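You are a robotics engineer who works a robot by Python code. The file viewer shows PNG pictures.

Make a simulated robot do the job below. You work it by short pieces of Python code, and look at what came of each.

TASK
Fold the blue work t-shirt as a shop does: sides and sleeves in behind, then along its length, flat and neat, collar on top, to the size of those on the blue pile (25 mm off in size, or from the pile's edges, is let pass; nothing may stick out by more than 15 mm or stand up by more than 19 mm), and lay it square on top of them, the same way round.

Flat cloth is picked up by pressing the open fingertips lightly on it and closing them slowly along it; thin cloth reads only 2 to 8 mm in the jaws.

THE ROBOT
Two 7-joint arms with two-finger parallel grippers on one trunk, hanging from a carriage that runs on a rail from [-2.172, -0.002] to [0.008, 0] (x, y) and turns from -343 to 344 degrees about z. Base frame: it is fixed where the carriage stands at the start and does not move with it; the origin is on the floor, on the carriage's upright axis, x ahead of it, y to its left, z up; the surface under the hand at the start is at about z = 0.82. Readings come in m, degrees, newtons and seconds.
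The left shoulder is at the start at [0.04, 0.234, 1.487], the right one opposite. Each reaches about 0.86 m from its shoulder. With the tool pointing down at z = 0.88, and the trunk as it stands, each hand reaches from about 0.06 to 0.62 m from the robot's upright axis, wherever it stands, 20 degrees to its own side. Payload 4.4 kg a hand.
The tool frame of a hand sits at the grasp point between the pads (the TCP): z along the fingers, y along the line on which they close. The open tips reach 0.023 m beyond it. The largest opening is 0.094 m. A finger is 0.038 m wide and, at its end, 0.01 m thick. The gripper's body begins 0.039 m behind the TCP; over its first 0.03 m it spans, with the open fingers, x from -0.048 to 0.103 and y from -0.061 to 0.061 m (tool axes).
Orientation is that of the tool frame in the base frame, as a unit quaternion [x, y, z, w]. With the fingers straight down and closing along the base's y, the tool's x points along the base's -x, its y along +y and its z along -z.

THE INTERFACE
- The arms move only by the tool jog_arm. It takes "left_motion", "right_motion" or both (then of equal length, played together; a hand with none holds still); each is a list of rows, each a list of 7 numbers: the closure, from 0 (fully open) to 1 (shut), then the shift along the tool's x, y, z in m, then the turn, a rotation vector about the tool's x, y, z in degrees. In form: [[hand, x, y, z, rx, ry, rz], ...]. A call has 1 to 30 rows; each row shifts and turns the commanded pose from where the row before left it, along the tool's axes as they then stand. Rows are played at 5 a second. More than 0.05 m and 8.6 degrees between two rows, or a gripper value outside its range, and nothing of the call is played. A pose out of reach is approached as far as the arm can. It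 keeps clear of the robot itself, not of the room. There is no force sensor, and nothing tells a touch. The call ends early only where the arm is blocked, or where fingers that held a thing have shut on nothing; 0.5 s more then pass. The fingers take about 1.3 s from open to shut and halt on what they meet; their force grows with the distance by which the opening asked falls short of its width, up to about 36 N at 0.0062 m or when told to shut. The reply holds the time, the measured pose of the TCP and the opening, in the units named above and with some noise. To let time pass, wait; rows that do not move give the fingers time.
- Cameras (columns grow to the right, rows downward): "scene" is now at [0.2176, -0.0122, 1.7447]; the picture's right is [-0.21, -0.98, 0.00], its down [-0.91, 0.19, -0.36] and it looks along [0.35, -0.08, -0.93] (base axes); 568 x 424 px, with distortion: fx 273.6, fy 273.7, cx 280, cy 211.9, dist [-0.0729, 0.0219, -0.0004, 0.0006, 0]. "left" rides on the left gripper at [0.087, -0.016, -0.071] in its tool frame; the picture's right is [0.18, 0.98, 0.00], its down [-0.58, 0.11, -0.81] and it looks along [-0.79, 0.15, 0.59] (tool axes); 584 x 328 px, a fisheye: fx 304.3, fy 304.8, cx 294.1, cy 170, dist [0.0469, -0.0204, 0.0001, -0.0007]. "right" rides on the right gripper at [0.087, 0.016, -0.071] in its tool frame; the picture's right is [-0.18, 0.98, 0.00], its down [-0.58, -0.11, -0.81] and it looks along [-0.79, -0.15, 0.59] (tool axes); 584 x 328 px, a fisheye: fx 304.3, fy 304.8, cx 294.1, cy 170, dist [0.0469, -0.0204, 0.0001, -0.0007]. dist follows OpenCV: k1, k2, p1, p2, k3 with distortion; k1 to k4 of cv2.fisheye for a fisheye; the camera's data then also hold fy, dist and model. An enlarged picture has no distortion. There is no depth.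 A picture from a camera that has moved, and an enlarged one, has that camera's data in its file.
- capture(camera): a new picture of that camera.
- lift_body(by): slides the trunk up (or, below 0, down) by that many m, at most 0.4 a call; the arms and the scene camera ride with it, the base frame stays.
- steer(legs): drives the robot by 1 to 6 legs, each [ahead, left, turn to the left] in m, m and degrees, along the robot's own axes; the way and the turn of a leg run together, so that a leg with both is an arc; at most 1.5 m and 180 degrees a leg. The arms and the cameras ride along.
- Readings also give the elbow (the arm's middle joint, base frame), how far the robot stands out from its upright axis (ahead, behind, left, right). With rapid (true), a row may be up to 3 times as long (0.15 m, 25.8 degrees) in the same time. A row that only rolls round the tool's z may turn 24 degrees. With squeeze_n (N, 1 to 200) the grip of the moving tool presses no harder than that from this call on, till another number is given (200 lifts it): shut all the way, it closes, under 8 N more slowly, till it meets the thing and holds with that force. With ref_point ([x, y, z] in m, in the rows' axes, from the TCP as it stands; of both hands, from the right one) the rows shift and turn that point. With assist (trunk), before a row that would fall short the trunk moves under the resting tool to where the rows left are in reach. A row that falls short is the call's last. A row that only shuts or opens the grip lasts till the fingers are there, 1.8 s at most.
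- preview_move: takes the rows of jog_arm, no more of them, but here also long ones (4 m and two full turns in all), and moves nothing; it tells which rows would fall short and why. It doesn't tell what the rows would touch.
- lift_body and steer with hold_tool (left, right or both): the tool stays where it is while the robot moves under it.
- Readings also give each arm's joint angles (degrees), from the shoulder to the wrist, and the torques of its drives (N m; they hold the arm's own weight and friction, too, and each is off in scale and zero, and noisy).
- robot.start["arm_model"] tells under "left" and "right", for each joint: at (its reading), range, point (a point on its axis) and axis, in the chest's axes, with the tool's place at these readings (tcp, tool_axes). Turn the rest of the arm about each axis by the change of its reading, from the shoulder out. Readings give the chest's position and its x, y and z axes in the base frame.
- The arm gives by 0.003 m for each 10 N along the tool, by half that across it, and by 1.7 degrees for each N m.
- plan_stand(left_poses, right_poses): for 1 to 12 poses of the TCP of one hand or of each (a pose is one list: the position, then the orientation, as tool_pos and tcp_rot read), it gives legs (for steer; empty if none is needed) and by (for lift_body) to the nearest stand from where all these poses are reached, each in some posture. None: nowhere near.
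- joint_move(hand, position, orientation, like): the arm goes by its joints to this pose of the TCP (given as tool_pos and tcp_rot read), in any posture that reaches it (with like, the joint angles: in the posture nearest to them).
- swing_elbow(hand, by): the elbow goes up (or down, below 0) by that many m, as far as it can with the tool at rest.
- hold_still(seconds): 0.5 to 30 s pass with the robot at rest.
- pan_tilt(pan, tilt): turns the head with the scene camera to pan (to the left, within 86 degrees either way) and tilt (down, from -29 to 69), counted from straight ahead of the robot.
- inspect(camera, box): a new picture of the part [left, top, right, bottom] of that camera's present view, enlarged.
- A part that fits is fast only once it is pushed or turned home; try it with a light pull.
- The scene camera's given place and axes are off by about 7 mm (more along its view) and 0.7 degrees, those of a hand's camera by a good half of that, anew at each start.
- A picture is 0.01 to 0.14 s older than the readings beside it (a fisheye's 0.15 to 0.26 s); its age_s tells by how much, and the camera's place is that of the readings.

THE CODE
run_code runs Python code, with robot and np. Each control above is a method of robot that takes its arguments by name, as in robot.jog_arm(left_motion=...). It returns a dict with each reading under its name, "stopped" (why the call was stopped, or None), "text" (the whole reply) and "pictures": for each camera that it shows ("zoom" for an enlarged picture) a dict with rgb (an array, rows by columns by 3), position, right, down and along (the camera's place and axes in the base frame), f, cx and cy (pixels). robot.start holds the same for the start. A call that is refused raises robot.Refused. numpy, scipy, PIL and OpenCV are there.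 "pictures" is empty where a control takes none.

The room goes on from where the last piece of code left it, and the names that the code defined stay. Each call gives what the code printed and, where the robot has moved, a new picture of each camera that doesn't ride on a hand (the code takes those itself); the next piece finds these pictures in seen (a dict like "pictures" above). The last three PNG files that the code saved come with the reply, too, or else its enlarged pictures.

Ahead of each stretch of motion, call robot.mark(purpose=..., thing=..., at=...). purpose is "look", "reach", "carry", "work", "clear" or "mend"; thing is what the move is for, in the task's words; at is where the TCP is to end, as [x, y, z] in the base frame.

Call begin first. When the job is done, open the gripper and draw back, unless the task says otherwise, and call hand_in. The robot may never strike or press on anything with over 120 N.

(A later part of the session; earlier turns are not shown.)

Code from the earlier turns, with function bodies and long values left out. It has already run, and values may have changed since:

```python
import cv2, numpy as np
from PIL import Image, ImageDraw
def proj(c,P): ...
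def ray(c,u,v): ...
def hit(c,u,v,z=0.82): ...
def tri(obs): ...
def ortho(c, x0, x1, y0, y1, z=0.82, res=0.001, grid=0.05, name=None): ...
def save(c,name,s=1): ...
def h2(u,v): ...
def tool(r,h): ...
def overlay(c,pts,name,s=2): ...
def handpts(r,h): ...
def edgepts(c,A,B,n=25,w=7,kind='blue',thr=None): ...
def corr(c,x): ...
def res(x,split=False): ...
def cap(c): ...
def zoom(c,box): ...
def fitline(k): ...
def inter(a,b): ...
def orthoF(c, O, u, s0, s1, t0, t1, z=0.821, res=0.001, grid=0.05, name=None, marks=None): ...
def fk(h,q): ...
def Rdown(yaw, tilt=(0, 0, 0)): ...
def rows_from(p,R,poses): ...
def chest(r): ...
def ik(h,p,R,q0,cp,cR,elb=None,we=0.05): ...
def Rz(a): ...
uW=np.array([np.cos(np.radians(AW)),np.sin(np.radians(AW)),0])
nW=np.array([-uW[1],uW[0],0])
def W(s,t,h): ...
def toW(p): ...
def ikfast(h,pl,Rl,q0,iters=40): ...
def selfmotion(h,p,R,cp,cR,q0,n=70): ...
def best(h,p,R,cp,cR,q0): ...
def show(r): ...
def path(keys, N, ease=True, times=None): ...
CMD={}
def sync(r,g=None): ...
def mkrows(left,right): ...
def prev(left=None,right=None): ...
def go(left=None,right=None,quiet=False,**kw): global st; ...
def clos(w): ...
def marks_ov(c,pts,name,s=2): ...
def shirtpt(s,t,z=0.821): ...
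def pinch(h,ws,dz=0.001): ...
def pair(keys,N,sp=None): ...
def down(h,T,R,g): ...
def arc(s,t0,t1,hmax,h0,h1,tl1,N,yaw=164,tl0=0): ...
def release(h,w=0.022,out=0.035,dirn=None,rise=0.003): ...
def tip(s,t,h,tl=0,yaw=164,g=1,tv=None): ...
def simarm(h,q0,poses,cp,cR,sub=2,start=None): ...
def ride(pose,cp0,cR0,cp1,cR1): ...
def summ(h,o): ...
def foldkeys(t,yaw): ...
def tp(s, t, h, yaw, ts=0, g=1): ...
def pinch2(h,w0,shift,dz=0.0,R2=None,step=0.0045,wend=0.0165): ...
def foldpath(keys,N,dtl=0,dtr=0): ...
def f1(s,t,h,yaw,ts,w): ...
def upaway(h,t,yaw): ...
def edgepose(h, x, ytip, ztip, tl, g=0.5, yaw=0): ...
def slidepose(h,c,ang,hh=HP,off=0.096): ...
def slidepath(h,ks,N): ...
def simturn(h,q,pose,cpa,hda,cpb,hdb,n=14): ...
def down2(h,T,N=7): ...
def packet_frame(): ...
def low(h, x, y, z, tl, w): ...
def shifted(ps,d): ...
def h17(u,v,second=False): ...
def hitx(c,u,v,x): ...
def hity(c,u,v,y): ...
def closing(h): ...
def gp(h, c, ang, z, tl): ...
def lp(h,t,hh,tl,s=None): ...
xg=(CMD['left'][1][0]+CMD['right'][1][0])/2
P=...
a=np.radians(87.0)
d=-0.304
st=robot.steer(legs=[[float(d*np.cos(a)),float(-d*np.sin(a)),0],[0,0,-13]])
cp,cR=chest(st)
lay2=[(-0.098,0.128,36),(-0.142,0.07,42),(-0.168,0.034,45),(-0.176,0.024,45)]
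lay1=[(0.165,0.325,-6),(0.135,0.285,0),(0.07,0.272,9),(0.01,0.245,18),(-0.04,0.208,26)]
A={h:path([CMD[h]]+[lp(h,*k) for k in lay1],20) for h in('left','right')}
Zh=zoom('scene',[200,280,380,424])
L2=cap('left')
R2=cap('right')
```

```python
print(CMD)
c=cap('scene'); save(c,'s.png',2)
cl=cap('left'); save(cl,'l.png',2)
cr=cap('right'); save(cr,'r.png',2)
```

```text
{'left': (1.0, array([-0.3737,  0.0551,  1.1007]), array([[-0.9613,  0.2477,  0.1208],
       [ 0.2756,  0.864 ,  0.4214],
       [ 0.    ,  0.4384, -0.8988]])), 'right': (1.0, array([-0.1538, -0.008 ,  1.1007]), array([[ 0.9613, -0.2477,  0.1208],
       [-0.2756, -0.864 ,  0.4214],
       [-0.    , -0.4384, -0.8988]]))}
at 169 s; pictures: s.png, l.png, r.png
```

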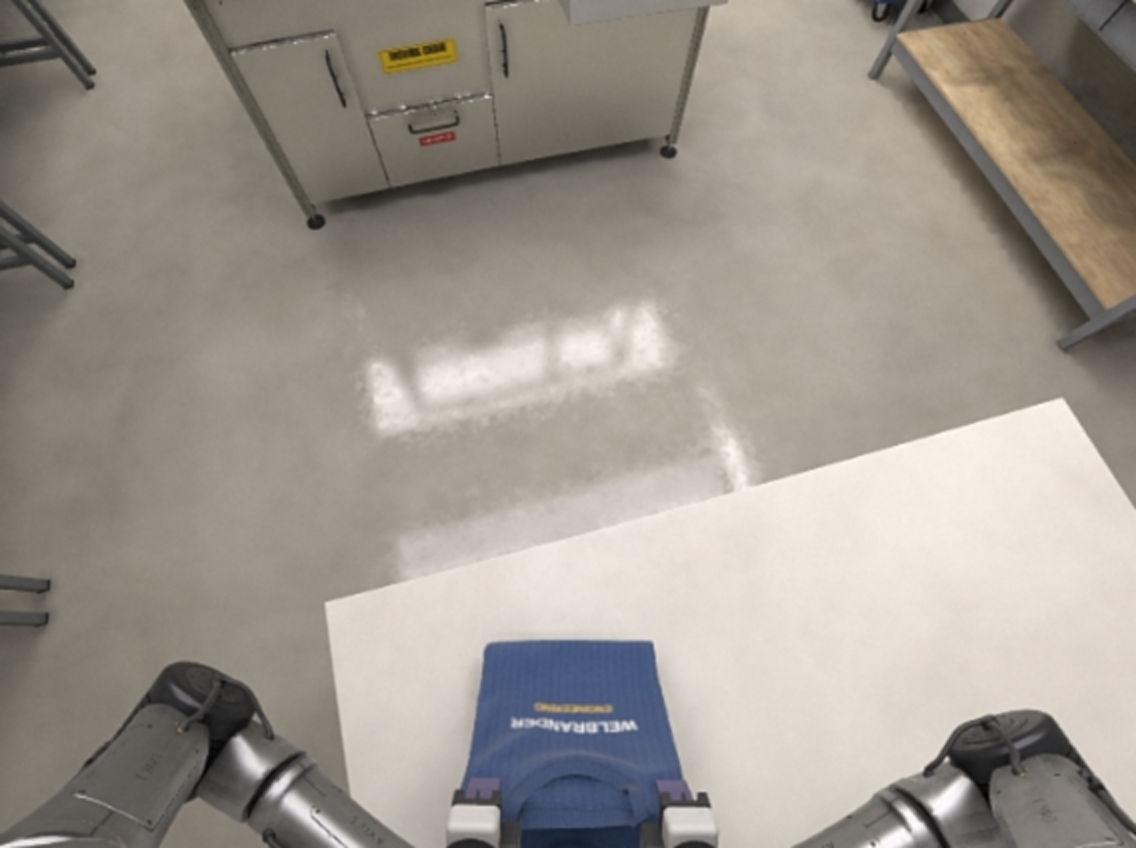

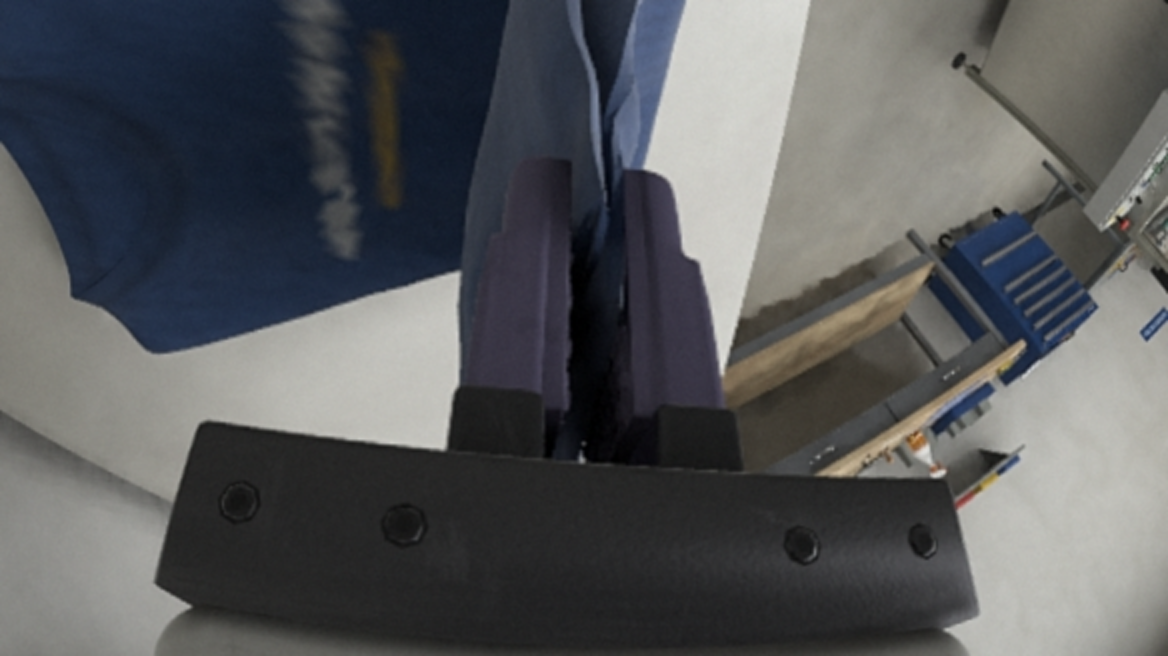

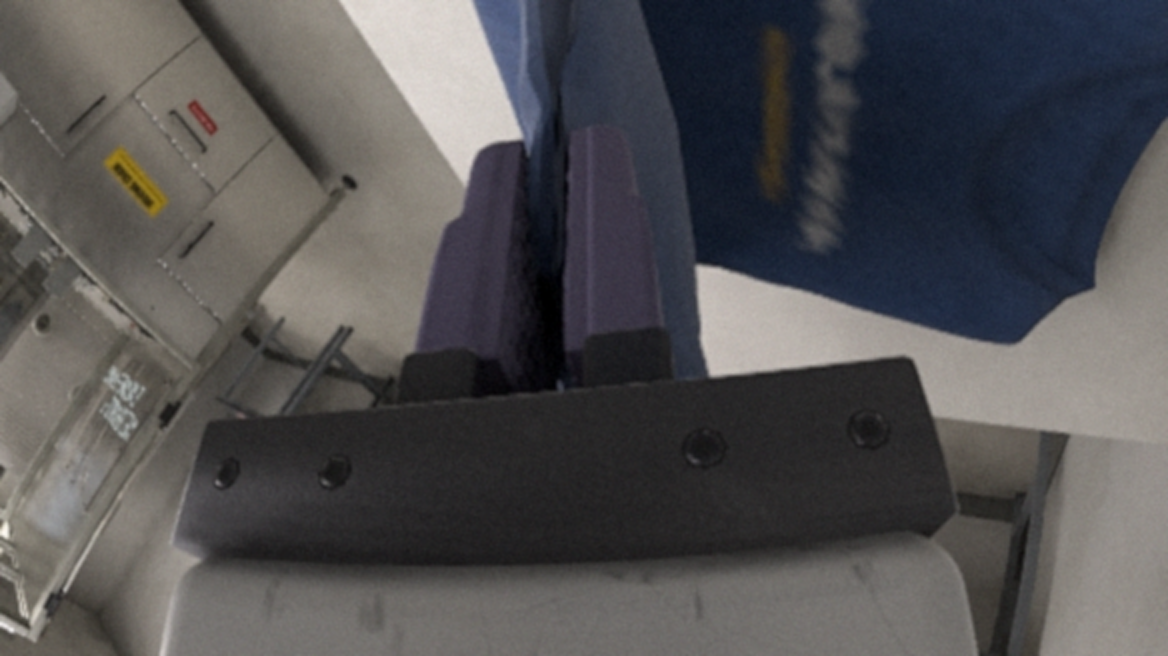

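```python
keys=[(-0.04,0.208,26),(-0.073,0.198,30),(-0.112,0.15,35)]
PL=path([lp('left',*k) for k in keys],9); PR=path([lp('right',*k) for k in keys],9)
prev(PL,PR)
robot.mark(purpose='carry',thing='blue work t-shirt',at=list(map(float,lp('right',-0.185,0.024,45)[1])))
go(PL,PR)
Z=zoom('scene',[200,280,380,424]); save(Z,'z.png',1)
orthoF(Z,[0,0],nW[:2],-0.1,0.18,0.07,0.46,z=0.88,res=0.0005,grid=0.02,name='o.png')
cl=cap('left'); cr=cap('right')
Image.fromarray(np.hstack([cl['rgb'],cr['rgb']])).save('lr.png')
```

```text
left_motion 9 max step 0.017 rot 1.7
right_motion 9 max step 0.017 rot 1.7
every row is in reach
left err mm [ 0.   0.5 -0.1] deg 0.2
right err mm [ 0.3  0.3 -0.9] deg 0.3
left pos [-0.3944 -0.0166  1.0407] W [-0.3745 -0.1247  0.2217] open 0.0074 elbow [-0.652, 0.111, 1.249] q [-2.5, 25.0, -116.0, 103.5, -44.6, -97.8, 25.9]
right pos [-0.1742 -0.0799  1.0399] W [-0.1454 -0.1248  0.2209] open 0.0078 elbow [0.104, -0.103, 1.272] q [-2.4, 33.6, -116.4, 106.7, -47.9, -94.3, 28.7]
t 171.1 chest [-0.3016, -0.0, 1.5989] head 74.0 out [0.27, 0.2, 0.44, 0.5] stopped None
at 171 s; pictures: scene, z.png, o.png, lr.png
```

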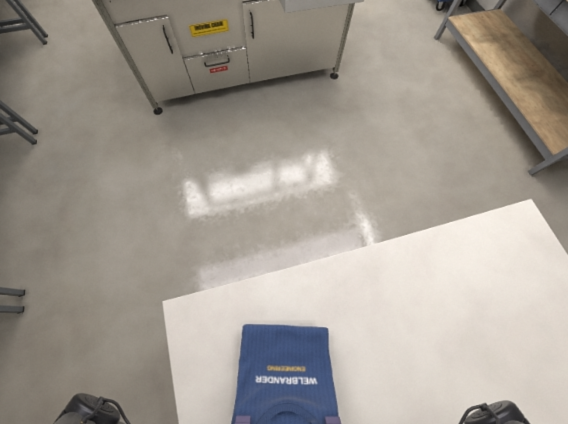

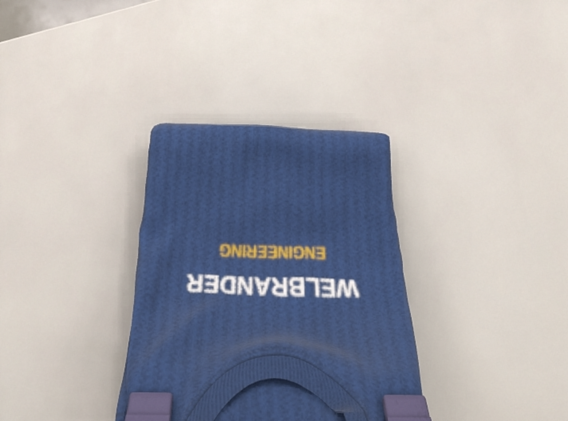

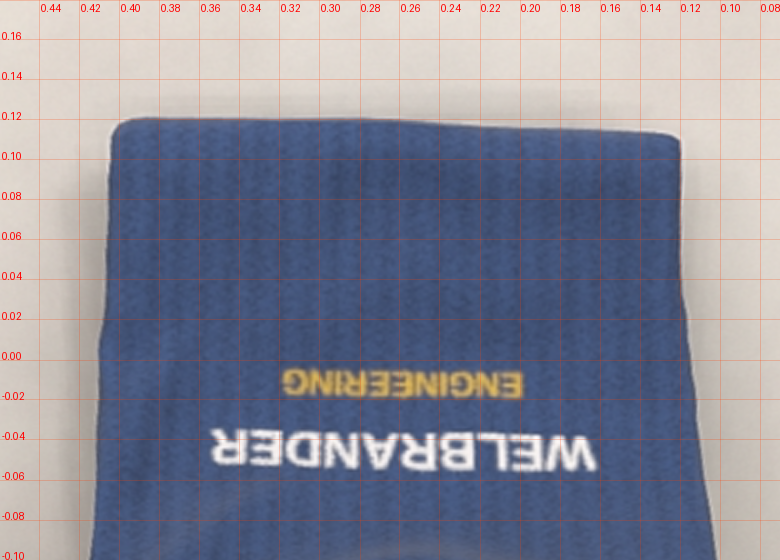

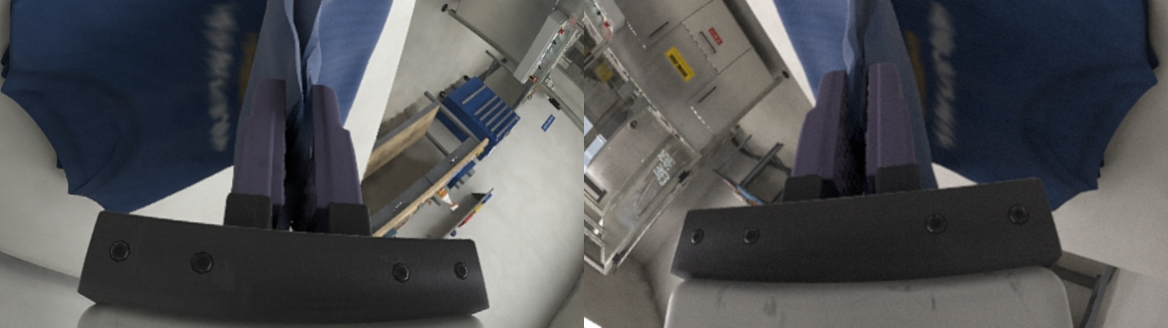

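```python
a=orthoF(cl,[0,0],nW[:2],-0.32,0.02,0.05,0.47,z=0.872,res=0.0007,grid=0.02,name='ol.png')
b=orthoF(cr,[0,0],nW[:2],-0.32,0.02,0.05,0.47,z=0.872,res=0.0007,grid=0.02,name='or.png')
Image.fromarray(np.hstack([np.clip((cl['rgb']/255.)**0.6*255,0,255).astype(np.uint8)[:260,:300],np.clip((cr['rgb']/255.)**0.6*255,0,255).astype(np.uint8)[:260,284:]])).resize((1500,650),Image.BICUBIC).save('lr.png')
```

```text
at 171 s; pictures: ol.png, or.png, lr.png
```

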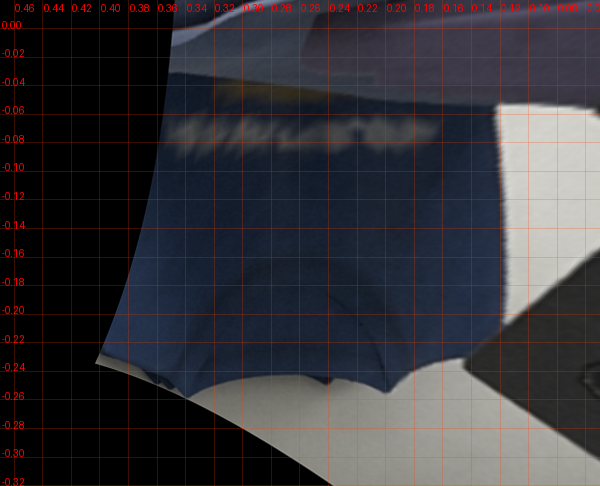

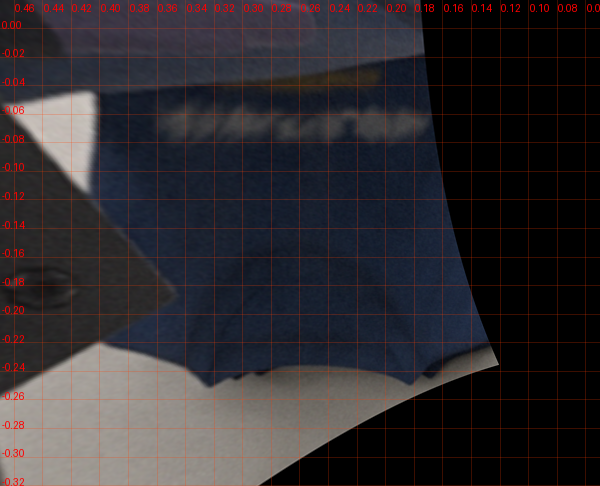

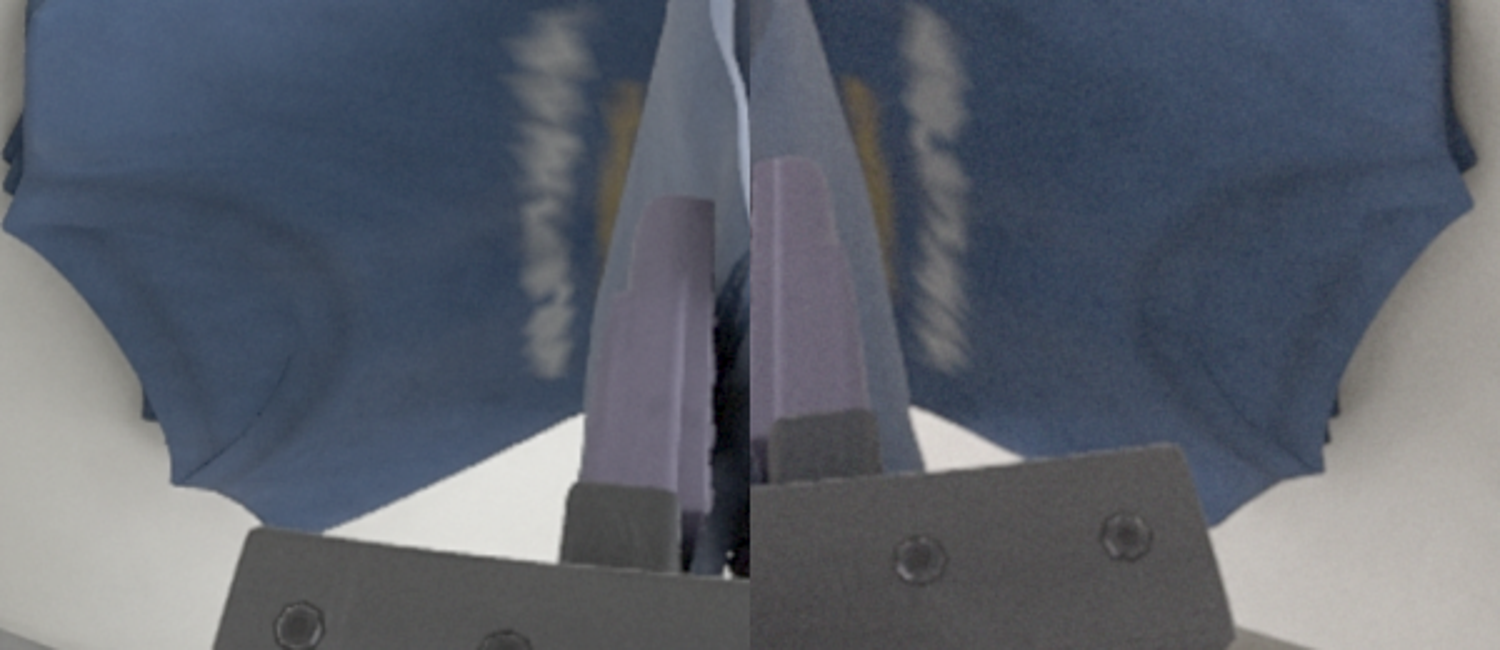

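```python
kR=[(-0.112,0.15,35),(-0.133,0.134,38),(-0.160,0.09,42),(-0.177,0.05,45),(-0.182,0.024,45)]
kL=[(-0.112,0.15,35),(-0.137,0.134,38),(-0.165,0.09,42),(-0.181,0.05,45),(-0.185,0.024,45)]
PL=path([lp('left',*k) for k in kL],11); PR=path([lp('right',*k) for k in kR],11)
prev(PL,PR)
cp_,cR_=chest(st)
for h,P in(('left',PL),('right',PR)):
    o=simarm(h,st[h+'_joint angles'],P,cp_,cR_); print(summ(h,o)); print(np.round(o[-1][2][3:],3))
go(PL,PR)
Z=zoom('scene',[200,280,380,424]); save(Z,'z.png',1)
orthoF(Z,[0,0],nW[:2],-0.1,0.18,0.07,0.46,z=0.885,res=0.0005,grid=0.02,name='o.png')
cl=cap('left'); cr=cap('right')
Image.fromarray(np.hstack([cl['rgb'],cr['rgb']])).resize((1752,492),Image.BICUBIC).save('lr.png')
```

```text
left_motion 11 max step 0.020 rot 1.5
right_motion 11 max step 0.019 rot 1.5
every row is in reach
left err 0.000 elbow ymin 0.013 zmin 1.24 margins [ 52  32  29  41 111  17 120] end q [ -14    9 -118   55  -53  -88   52]
[[-0.575  0.013  1.239]
 [-0.547 -0.05   1.155]
 [-0.447 -0.2    1.027]
 [-0.436 -0.163  0.988]]
right err 0.000 elbow ymin -0.141 zmin 1.25 margins [ 53  40  30  38 108  20 118] end q [ -13   17 -117   60  -56  -87   54]
[[-0.014 -0.141  1.245]
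 [-0.067 -0.182  1.16 ]
 [-0.226 -0.26   1.027]
 [-0.215 -0.223  0.988]]
left err mm [-0.3  0.3 -0.1] deg 0.2
right err mm [ 0.6 -0.1  0.1] deg 0.2
left pos [-0.4157 -0.09    0.9122] W [-0.3748 -0.2011  0.0932] open 0.0074 elbow [-0.577, 0.011, 1.24] q [-14.2, 9.4, -116.5, 54.6, -53.6, -87.6, 51.2]
right pos [-0.194  -0.1506  0.9124] W [-0.145  -0.1982  0.0934] open 0.0081 elbow [-0.013, -0.143, 1.246] q [-13.4, 17.0, -115.9, 59.7, -56.7, -87.1, 53.4]
t 174.1 chest [-0.3016, -0.0, 1.5989] head 74.0 out [0.27, 0.3, 0.35, 0.4] stopped None
at 174 s; pictures: scene, z.png, o.png, lr.png
```

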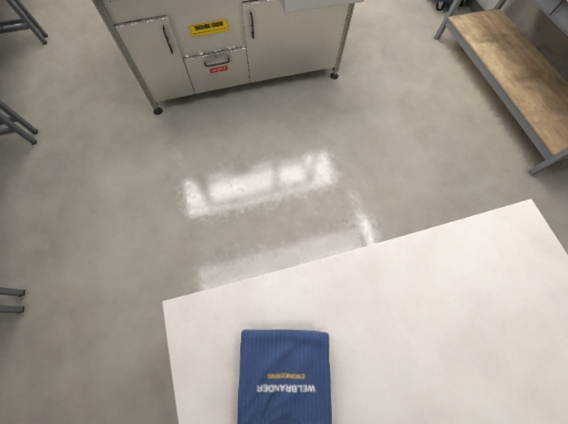

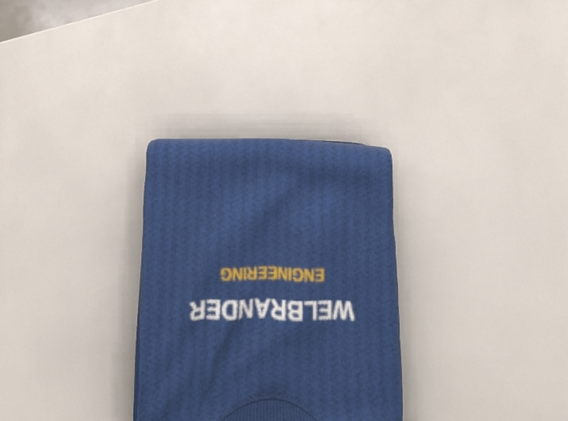

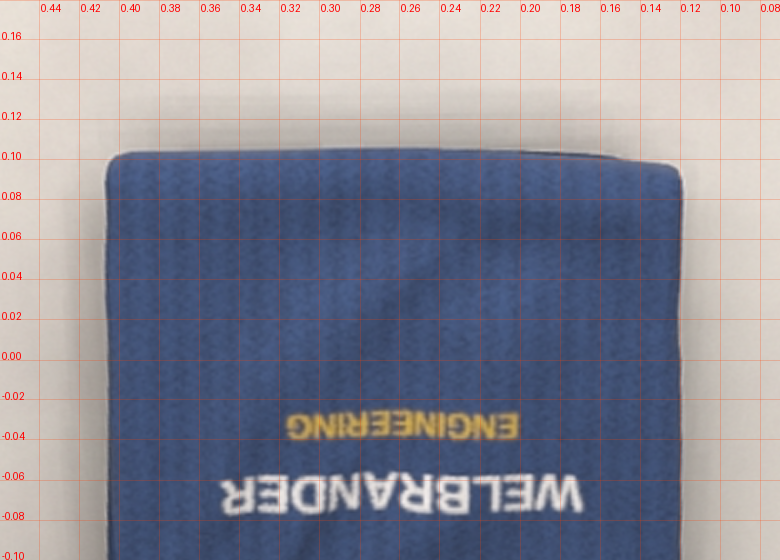

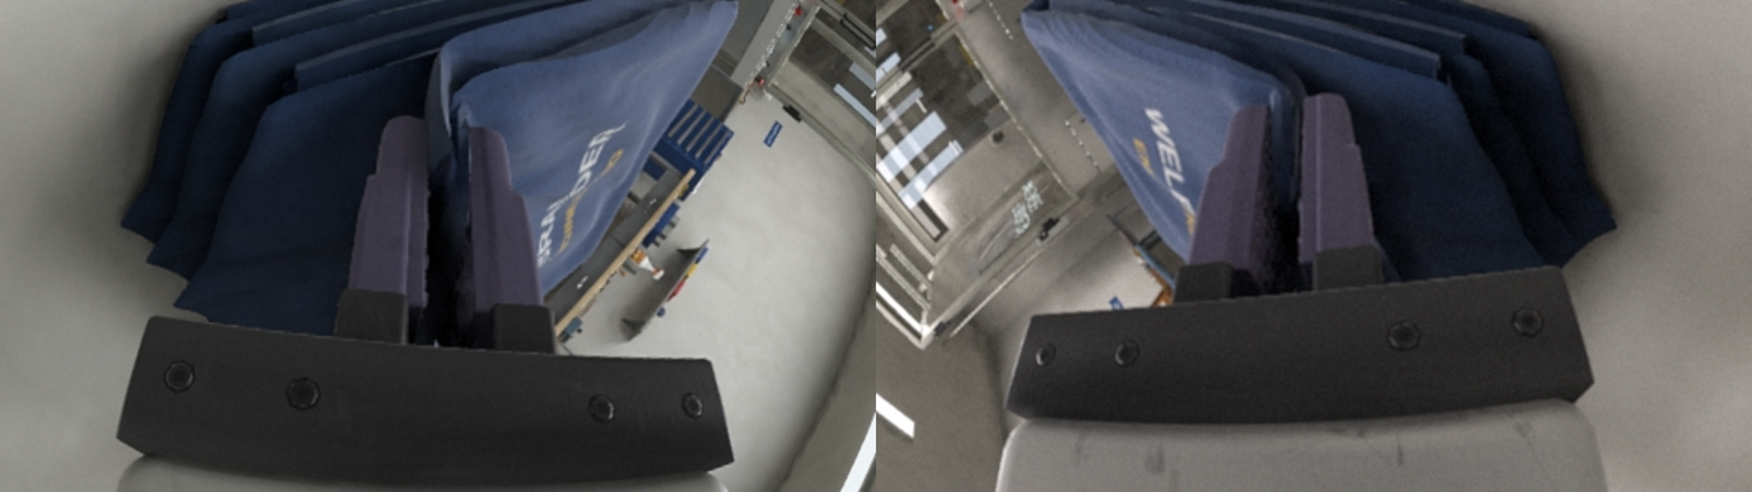

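```python
def rel(h,t0):
    w=clos(0.022)
    ks=[(t0-0.001,0.024,45),(t0-0.003,0.025,45),(t0-0.022,0.034,44),(t0-0.045,0.048,40),(t0-0.057,0.075,32),(t0-0.045,0.125,20),(t0-0.025,0.16,10)]
    P=[(w,)+lp(h,*k)[1:] for k in ks]
    return P[:2]+path(P[1:],11)
PL=rel('left',-0.185); PR=rel('right',-0.182)
prev(PL,PR)
cp_,cR_=chest(st)
for h,P in(('left',PL),('right',PR)):
    o=simarm(h,st[h+'_joint angles'],P,cp_,cR_); print(summ(h,o)); print('wrist y',np.round([a[2][5][1] for a in o],3))
```

```text
left_motion 13 max step 0.023 rot 5.8
right_motion 13 max step 0.023 rot 5.8
every row is in reach
left err 0.000 elbow ymin -0.001 zmin 1.24 margins [ 49  32  30  35 110  24 121] end q [  -9   27 -113  109  -28  -91   22]
wrist y [-0.201 -0.203 -0.208 -0.216 -0.226 -0.231 -0.224 -0.209 -0.19  -0.168 -0.15  -0.136 -0.13 ]
right err 0.000 elbow ymin -0.163 zmin 1.25 margins [ 50  40  30  31 107  27 118] end q [  -8   36 -115  113  -31  -87   25]
wrist y [-0.261 -0.263 -0.268 -0.276 -0.287 -0.291 -0.284 -0.27  -0.25  -0.228 -0.21  -0.197 -0.19 ]
at 174 s; pictures: scene
```

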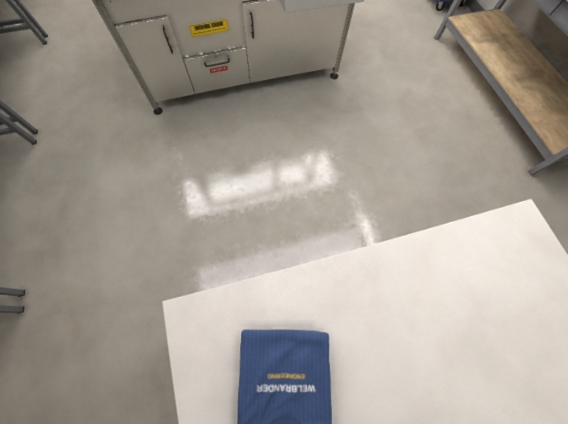

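```python
robot.mark(purpose='clear',thing='blue work t-shirt',at=list(map(float,PR[-1][1])))
print([np.round(toW(p[1]+p[2][:,2]*0.023),3) for p in PR])
go(PL[:8],PR[:8])
cl=cap('left'); cr=cap('right'); cl1,cr1=cl,cr
def gam(im,g=0.65): return np.clip((im/255.)**g*255,0,255).astype(np.uint8)
Image.fromarray(gam(cl['rgb'])).resize((1168,656),Image.BICUBIC).save('l.png')
Image.fromarray(gam(cr['rgb'])).resize((1168,656),Image.BICUBIC).save('r.png')
```

```text
[array([-0.146, -0.183,  0.077]), array([-0.146, -0.185,  0.078]), array([-0.146, -0.19 ,  0.08 ]), array([-0.146, -0.2  ,  0.085]), array([-0.146, -0.216,  0.093]), array([-0.146, -0.231,  0.107]), array([-0.146, -0.239,  0.127]), array([-0.146, -0.237,  0.147]), array([-0.146, -0.231,  0.168]), array([-0.146, -0.223,  0.187]), array([-0.146, -0.216,  0.2  ]), array([-0.146, -0.21 ,  0.209]), array([-0.146, -0.207,  0.213])]
left err mm [-0.6  0.3  0.3] deg 0.3
right err mm [ 0.5 -0.7 -0.1] deg 0.1
left pos [-0.4296 -0.1376  0.9871] W [-0.375  -0.2507  0.1681] open 0.0215 elbow [-0.635, 0.032, 1.25] q [-13.7, 18.8, -117.7, 82.9, -44.1, -90.4, 37.6]
right pos [-0.2078 -0.1987  0.9867] W [-0.145  -0.2483  0.1677] open 0.0222 elbow [0.047, -0.155, 1.265] q [-13.2, 26.7, -117.8, 86.7, -47.4, -87.9, 40.2]
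t 176.8 chest [-0.3017, -0.0001, 1.599] head 74.0 out [0.27, 0.31, 0.41, 0.46] stopped None
at 177 s; pictures: scene, l.png, r.png
```

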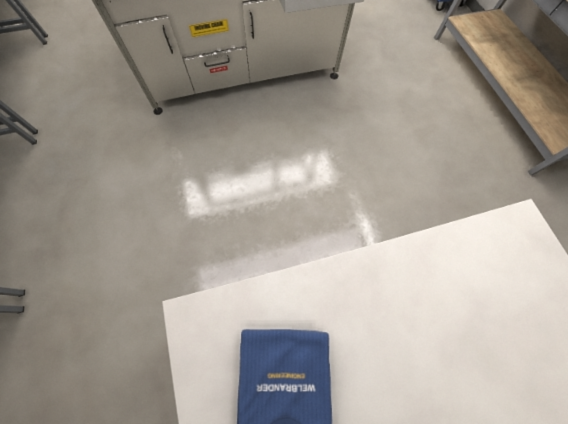

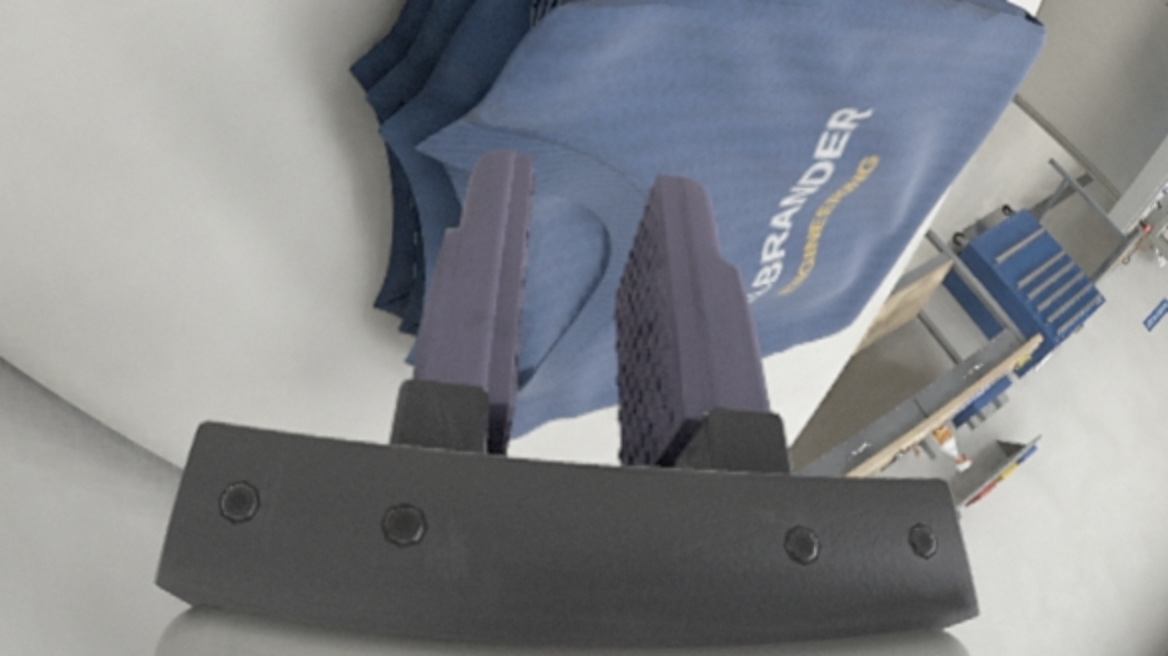

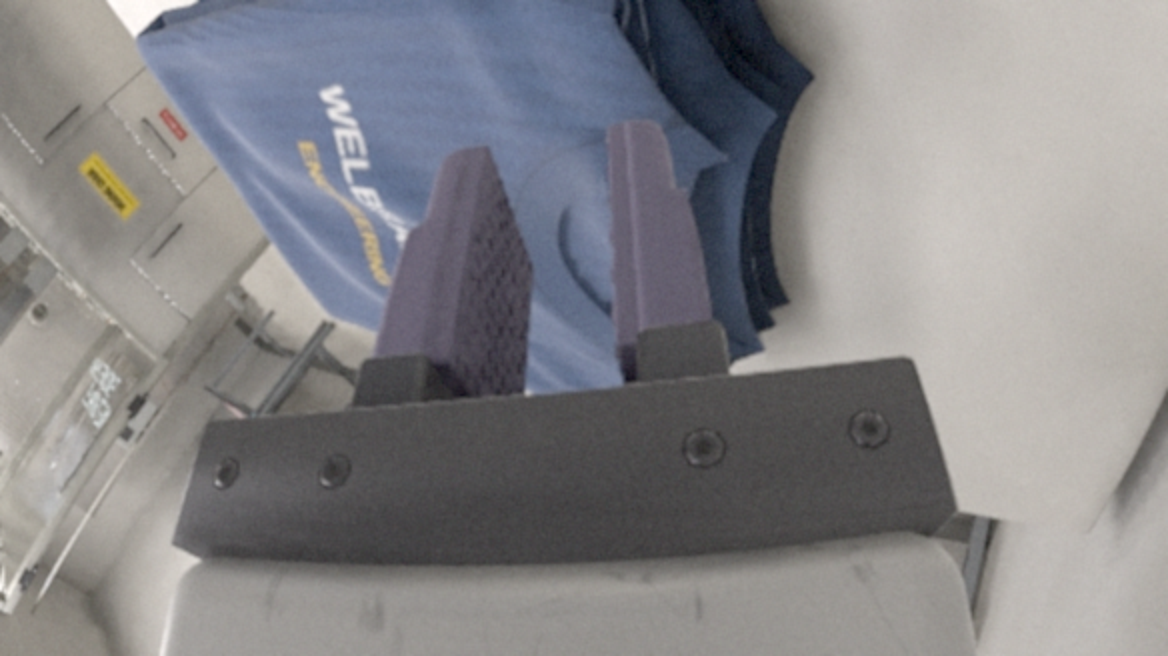

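```python
def fin(h):
    return path([CMD[h],(0.4,)+lp(h,-0.215,0.15,15)[1:],(0,)+lp(h,-0.18,0.19,4)[1:]],9)
PL=fin('left'); PR=fin('right')
prev(PL,PR)
cp_,cR_=chest(st)
for h,P in(('left',PL),('right',PR)):
    o=simarm(h,st[h+'_joint angles'],P,cp_,cR_); print(summ(h,o))
robot.mark(purpose='clear',thing='blue work t-shirt',at=list(map(float,PR[-1][1])))
go(PL,PR)
cl=cap('left'); cr=cap('right'); cl2,cr2=cl,cr
Image.fromarray(gam(cl['rgb'])).resize((1168,656),Image.BICUBIC).save('l.png')
Image.fromarray(gam(cr['rgb'])).resize((1168,656),Image.BICUBIC).save('r.png')
Z=zoom('scene',[200,280,380,424]); save(Z,'z.png',1)
```

```text
left_motion 9 max step 0.020 rot 3.9
right_motion 9 max step 0.020 rot 3.9
every row is in reach
left err 0.000 elbow ymin 0.036 zmin 1.25 margins [ 53  42  29  25 121  21 135] end q [  -5   29 -111  119  -19  -94   18]
right err 0.000 elbow ymin -0.154 zmin 1.27 margins [ 53  50  29  21 117  26 133] end q [  -3   39 -114  123  -21  -89   20]
left err mm [-0.1  0.3 -0.1] deg 0.2
right err mm [-0.1 -0.1 -0.1] deg 0.4
left pos [-0.4101 -0.0711  1.0848] W [-0.3746 -0.1814  0.2658] open 0.094 elbow [-0.679, 0.108, 1.261] q [-5.0, 29.4, -110.9, 119.1, -18.4, -94.0, 17.7]
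right pos [-0.1901 -0.1345  1.0848] W [-0.1457 -0.1817  0.2658] open 0.094 elbow [0.129, -0.115, 1.29] q [-3.5, 38.6, -113.6, 122.5, -21.9, -89.0, 19.9]
t 178.9 chest [-0.3016, 0.0001, 1.599] head 74.0 out [0.27, 0.16, 0.47, 0.52] stopped None
at 179 s; pictures: scene, l.png, r.png, z.png
```

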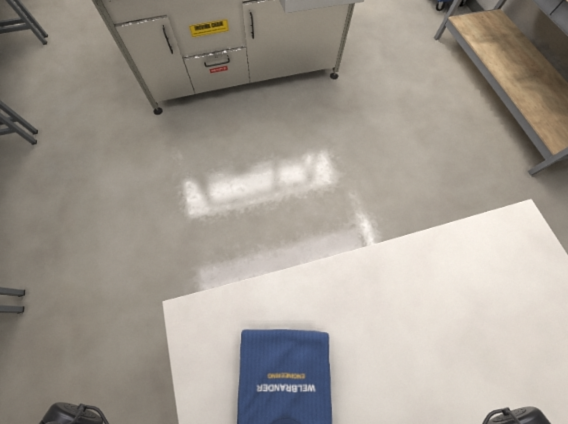

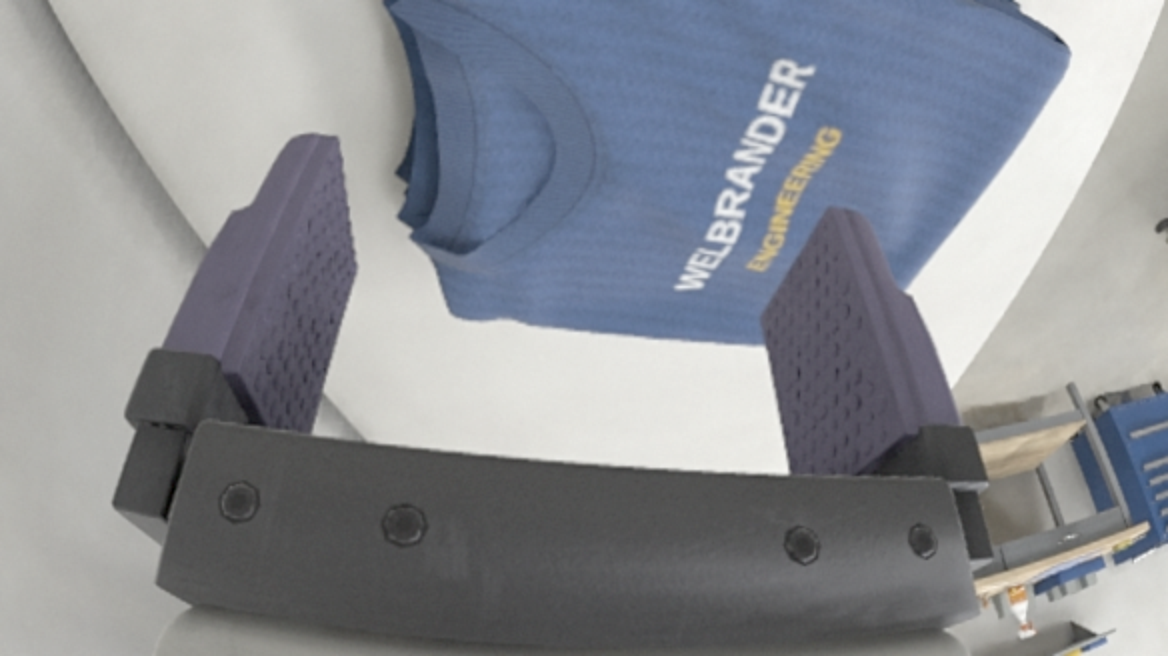

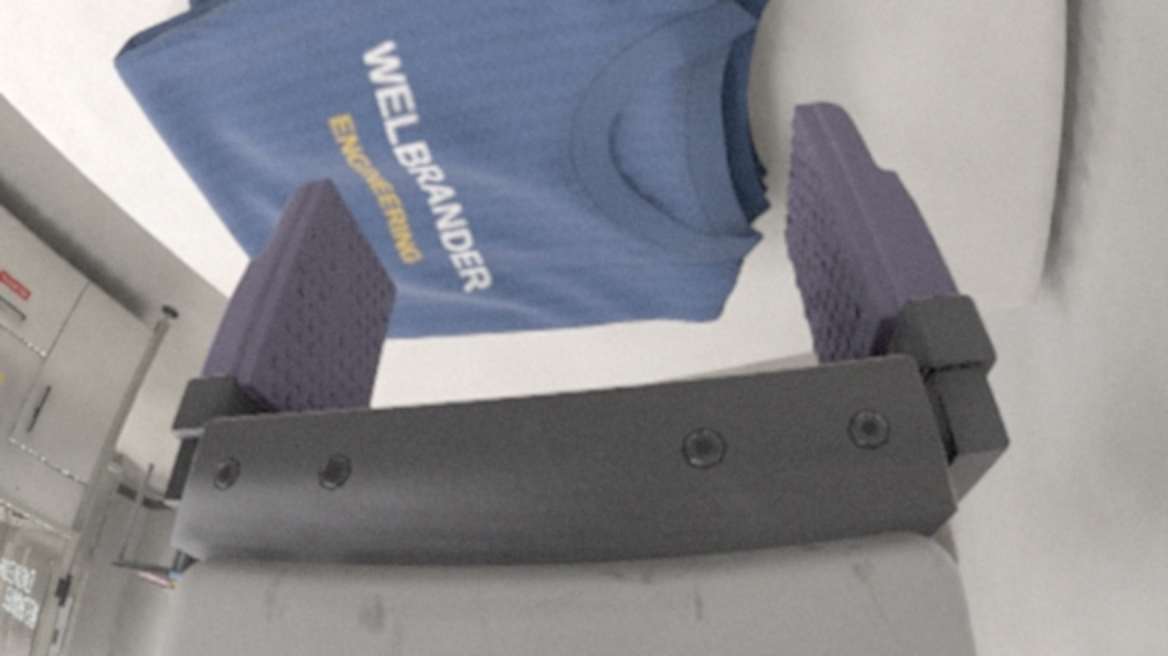

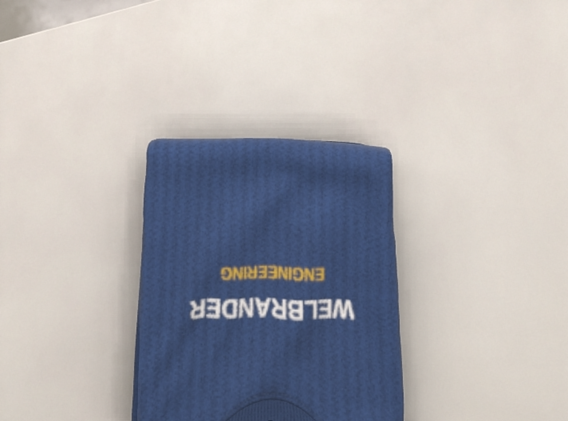

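```python
ZL1=zoom('left',[170,0,400,180]); ZL2=zoom('left',[340,0,570,180])
ZR1=zoom('right',[200,0,430,180]); ZR2=zoom('right',[40,0,270,180])
print(ZL1['rgb'].shape)
Image.fromarray(np.vstack([np.hstack([gam(ZL1['rgb']),gam(ZL2['rgb'])]),np.hstack([gam(ZR2['rgb']),gam(ZR1['rgb'])])])).save('q.png')
```

```text
(584, 584, 3)
at 179 s; pictures: q.png
```

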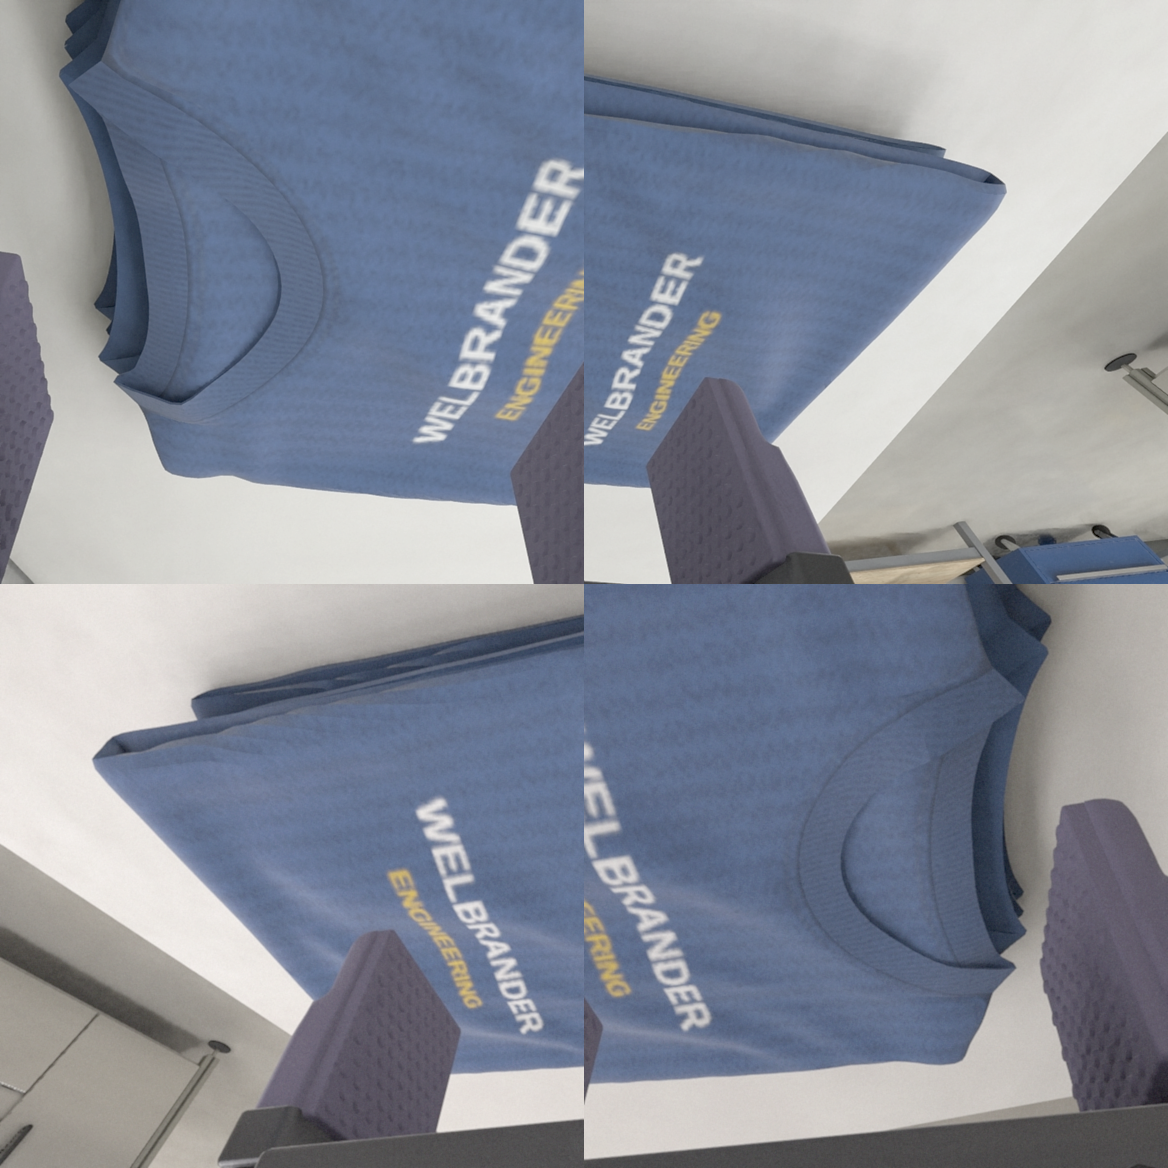

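```python
def T(name,obs):
    P,r=tri(obs); w=toW(P); print('%-16s s %.4f t %.4f z %.4f'%(name,w[0],w[1],P[2]),r); return P
T('neck L',[(ZL1,75,85),(ZR1,431,383)])
T('neck R',[(ZL1,114,380),(ZR1,440,116)])
T('fold L top',[(ZL2,421,188),(Z,150,142)])
T('fold R top',[(ZR2,95,176),(Z,390,150)])
# dense sweep
from scipy.ndimage import gaussian_filter, uniform_filter
def sweep(pairs,s0,s1,t0,t1,zs,res=0.001,sig=8,hp=4):
    ss=np.arange(s0,s1,res); ts=np.arange(t1,t0,-res); Tg,Sg=np.meshgrid(ts,ss,indexing='ij')
    XY=Sg[...,None]*uW[:2]+Tg[...,None]*nW[:2]
    sc=[]
    for z in zs:
        P=np.concatenate([XY,np.full(Sg.shape+(1,),z)],-1); tot=np.zeros(Sg.shape); cnt=np.zeros(Sg.shape)
        cache={}
        for a,b in pairs:
            for c in(a,b):
                if id(c) not in cache:
                    uv=proj(c,P).astype(np.float32); H,Wd=c['rgb'].shape[:2]
                    ok=(uv[...,0]>1)&(uv[...,0]<Wd-2)&(uv[...,1]>1)&(uv[...,1]<H-2)
                    g=np.log(cv2.remap(c['rgb'].astype(np.float32).mean(-1),uv[...,0],uv[...,1],cv2.INTER_LINEAR)+5)
                    g=gaussian_filter(g,0.8)-gaussian_filter(g,hp); cache[id(c)]=(g*ok,ok)
            (ga,oa),(gb,ob)=cache[id(a)],cache[id(b)]
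            n=gaussian_filter(ga*gb,sig)/np.sqrt(gaussian_filter(ga*ga,sig)*gaussian_filter(gb*gb,sig)+1e-12)
            ok=gaussian_filter((oa&ob)*1.,sig)>0.9; tot+=n*ok; cnt+=ok
        sc.append(tot/np.maximum(cnt,1))
    sc=np.array(sc); return ss,ts,np.array(zs)[sc.argmax(0)],sc.max(0)
zs=np.arange(0.872,0.92,0.001)
ss,ts,zm,qm=sweep([(ZL1,ZR1),(ZL2,ZR2)],-0.42,-0.11,-0.27,0.12,zs)
for i in range(0,len(ts),20):
    print('%.2f'%ts[i],' '.join(('%3d'%round((zm[i,j]-0.872)*1000) if qm[i,j]>0.45 else '  .') for j in range(10,len(ss),20)))
a=orthoF(ZL1,[0,0],nW[:2],-0.28,0.13,0.10,0.43,z=0.89,res=0.0008,grid=0.02,name='a.png')
b=orthoF(ZR1,[0,0],nW[:2],-0.28,0.13,0.10,0.43,z=0.89,res=0.0008,grid=0.02,name='b.png')
```

```text
neck L           s -0.3399 t -0.2492 z 0.8837 [array([8.7, 0.9]), array([5.4, 0.3])]
neck R           s -0.1933 t -0.2440 z 0.8863 [array([ 4.9, -0. ]), array([ 6.8, -0.5])]
fold L top       s -0.4051 t 0.1013 z 0.8943 [array([-5.9,  4.4]), array([-2.1, -0.6])]
fold R top       s -0.1234 t 0.0958 z 0.9021 [array([-0.1, -0.1]), array([-0.1, -0. ])]
0.12   .   .   .   .   .  17  16  16  15  15  14  15   5   .   .
0.10   .   .   .   .   .   .  18  17  20  23  24  15   .   .   .
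0.08   .   .   .   .   .   .   .  35  26  38   .   .   .   .   .
0.06   .   .   .   .   .   .   .   .  34   .   .   .   .   .   .
0.04  18   .   .   .   .   .   .   .   .   .   .   .   .   .   .
0.02  19   .   .   .   .   .   .   .   .   .   .   .   .   .   .
-0.00  19   .   .   .   .   .  12   .   .   .   .   .   .   .   .
-0.02  19   .   .   .   .   .   7   .  34   .   .   .   .   .   .
-0.04  18   .   .   .   .   .   6   .  34   .  20  16  23   .   .
-0.06  19   .   .   .   .   .   .   .   .   .   .   .   .   .   .
-0.08   .   .   .   .   .   .   .   .  39   .   .   .   .   .   .
-0.10   .   .   .   7  16   .   .   .   .   .  23   6   .   .   .
-0.12   .   .   .   6  15  15   .   .   .  15  31  39  32   .   .
-0.14   .   .   .  32  31   .   .   .   .  15  46  47  32   .   .
-0.16   .   .   .  32  39   .  24   .   .   .   .   .   .   .   .
-0.18   .   .   .   .  27   4  23   .   .  14   .   .   .   .   .
-0.20   .   .   .   .   9   .   .   .   .   .   .   .   .   .   .
-0.22   .   .   .   .   .   .  33  44   .   .   .   .   .   .   .
-0.24   .   .   .   .   .   .   .   .   .   .   .   .   .   .   .
-0.26   .   .   .   .   .   .   .   .   .   .   .   .   .   .   .
at 179 s; pictures: a.png, b.png
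```

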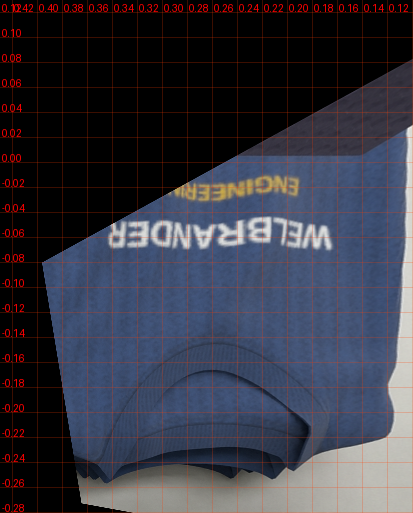

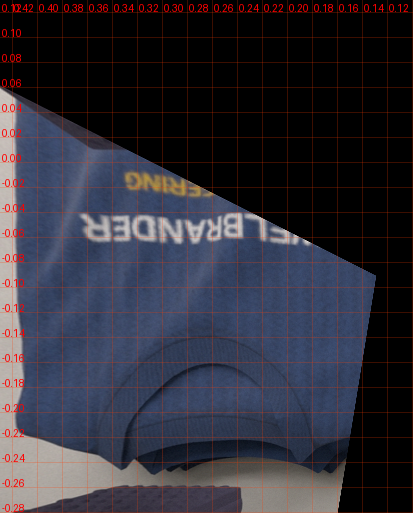

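```python
def zoom_at(cam,c,P,half):
    u,v=proj(c,P); H,Wd=c['rgb'].shape[:2]
    u=np.clip(u,half,Wd-half); v=np.clip(v,half,H-half)
    return zoom(cam,[u-half,v-half,u+half,v+half])
tl={}
for cam,c in(('left',cl),('right',cr)):
    tl[cam]=[zoom_at(cam,c,W(s,t,0.078),hf) for s,t,hf in[(-0.33,-0.18,70),(-0.2,-0.18,70),(-0.33,-0.05,65),(-0.2,-0.05,65),(-0.33,0.06,55),(-0.2,0.06,55)]]
sc=cap('scene')
tl['scene']=[zoom('scene',[228,320,300,374]),zoom('scene',[270,320,342,374]),zoom('scene',[228,370,300,424]),zoom('scene',[270,370,342,424])]
def mosaic(cs,P,base=None):
    out=np.zeros(P.shape[:-1]+(3,),np.float32); best=np.zeros(P.shape[:-1])
    for c in cs:
        uv=proj(c,P).astype(np.float32); H,Wd=c['rgb'].shape[:2]
        m=np.minimum(np.minimum(uv[...,0],Wd-1-uv[...,0]),np.minimum(uv[...,1],H-1-uv[...,1])).clip(0,None)**2*(c['f']/1000)**4
        im=cv2.remap(c['rgb'].astype(np.float32),uv[...,0],uv[...,1],cv2.INTER_LINEAR)
        out+=im*m[...,None]; best+=m
    return out/np.maximum(best,1e-9)[...,None],best>0
def gridP(s0,s1,t0,t1,z,res):
    ss=np.arange(s0,s1,res); ts=np.arange(t1,t0,-res); Tg,Sg=np.meshgrid(ts,ss,indexing='ij')
    XY=Sg[...,None]*uW[:2]+Tg[...,None]*nW[:2]
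    return np.concatenate([XY,np.full(Sg.shape+(1,),z)],-1),ss,ts
P,ss,ts=gridP(-0.43,-0.10,-0.27,0.13,0.90,0.0006)
ims=[gam(mosaic(tl[k]+ex,P)[0].clip(0,255)) for k,ex in(('left',[ZL1,ZL2]),('scene',[]),('right',[ZR1,ZR2]))]
Image.fromarray(np.hstack(ims)).save('m.png')
```

```text
at 179 s; pictures: m.png
```

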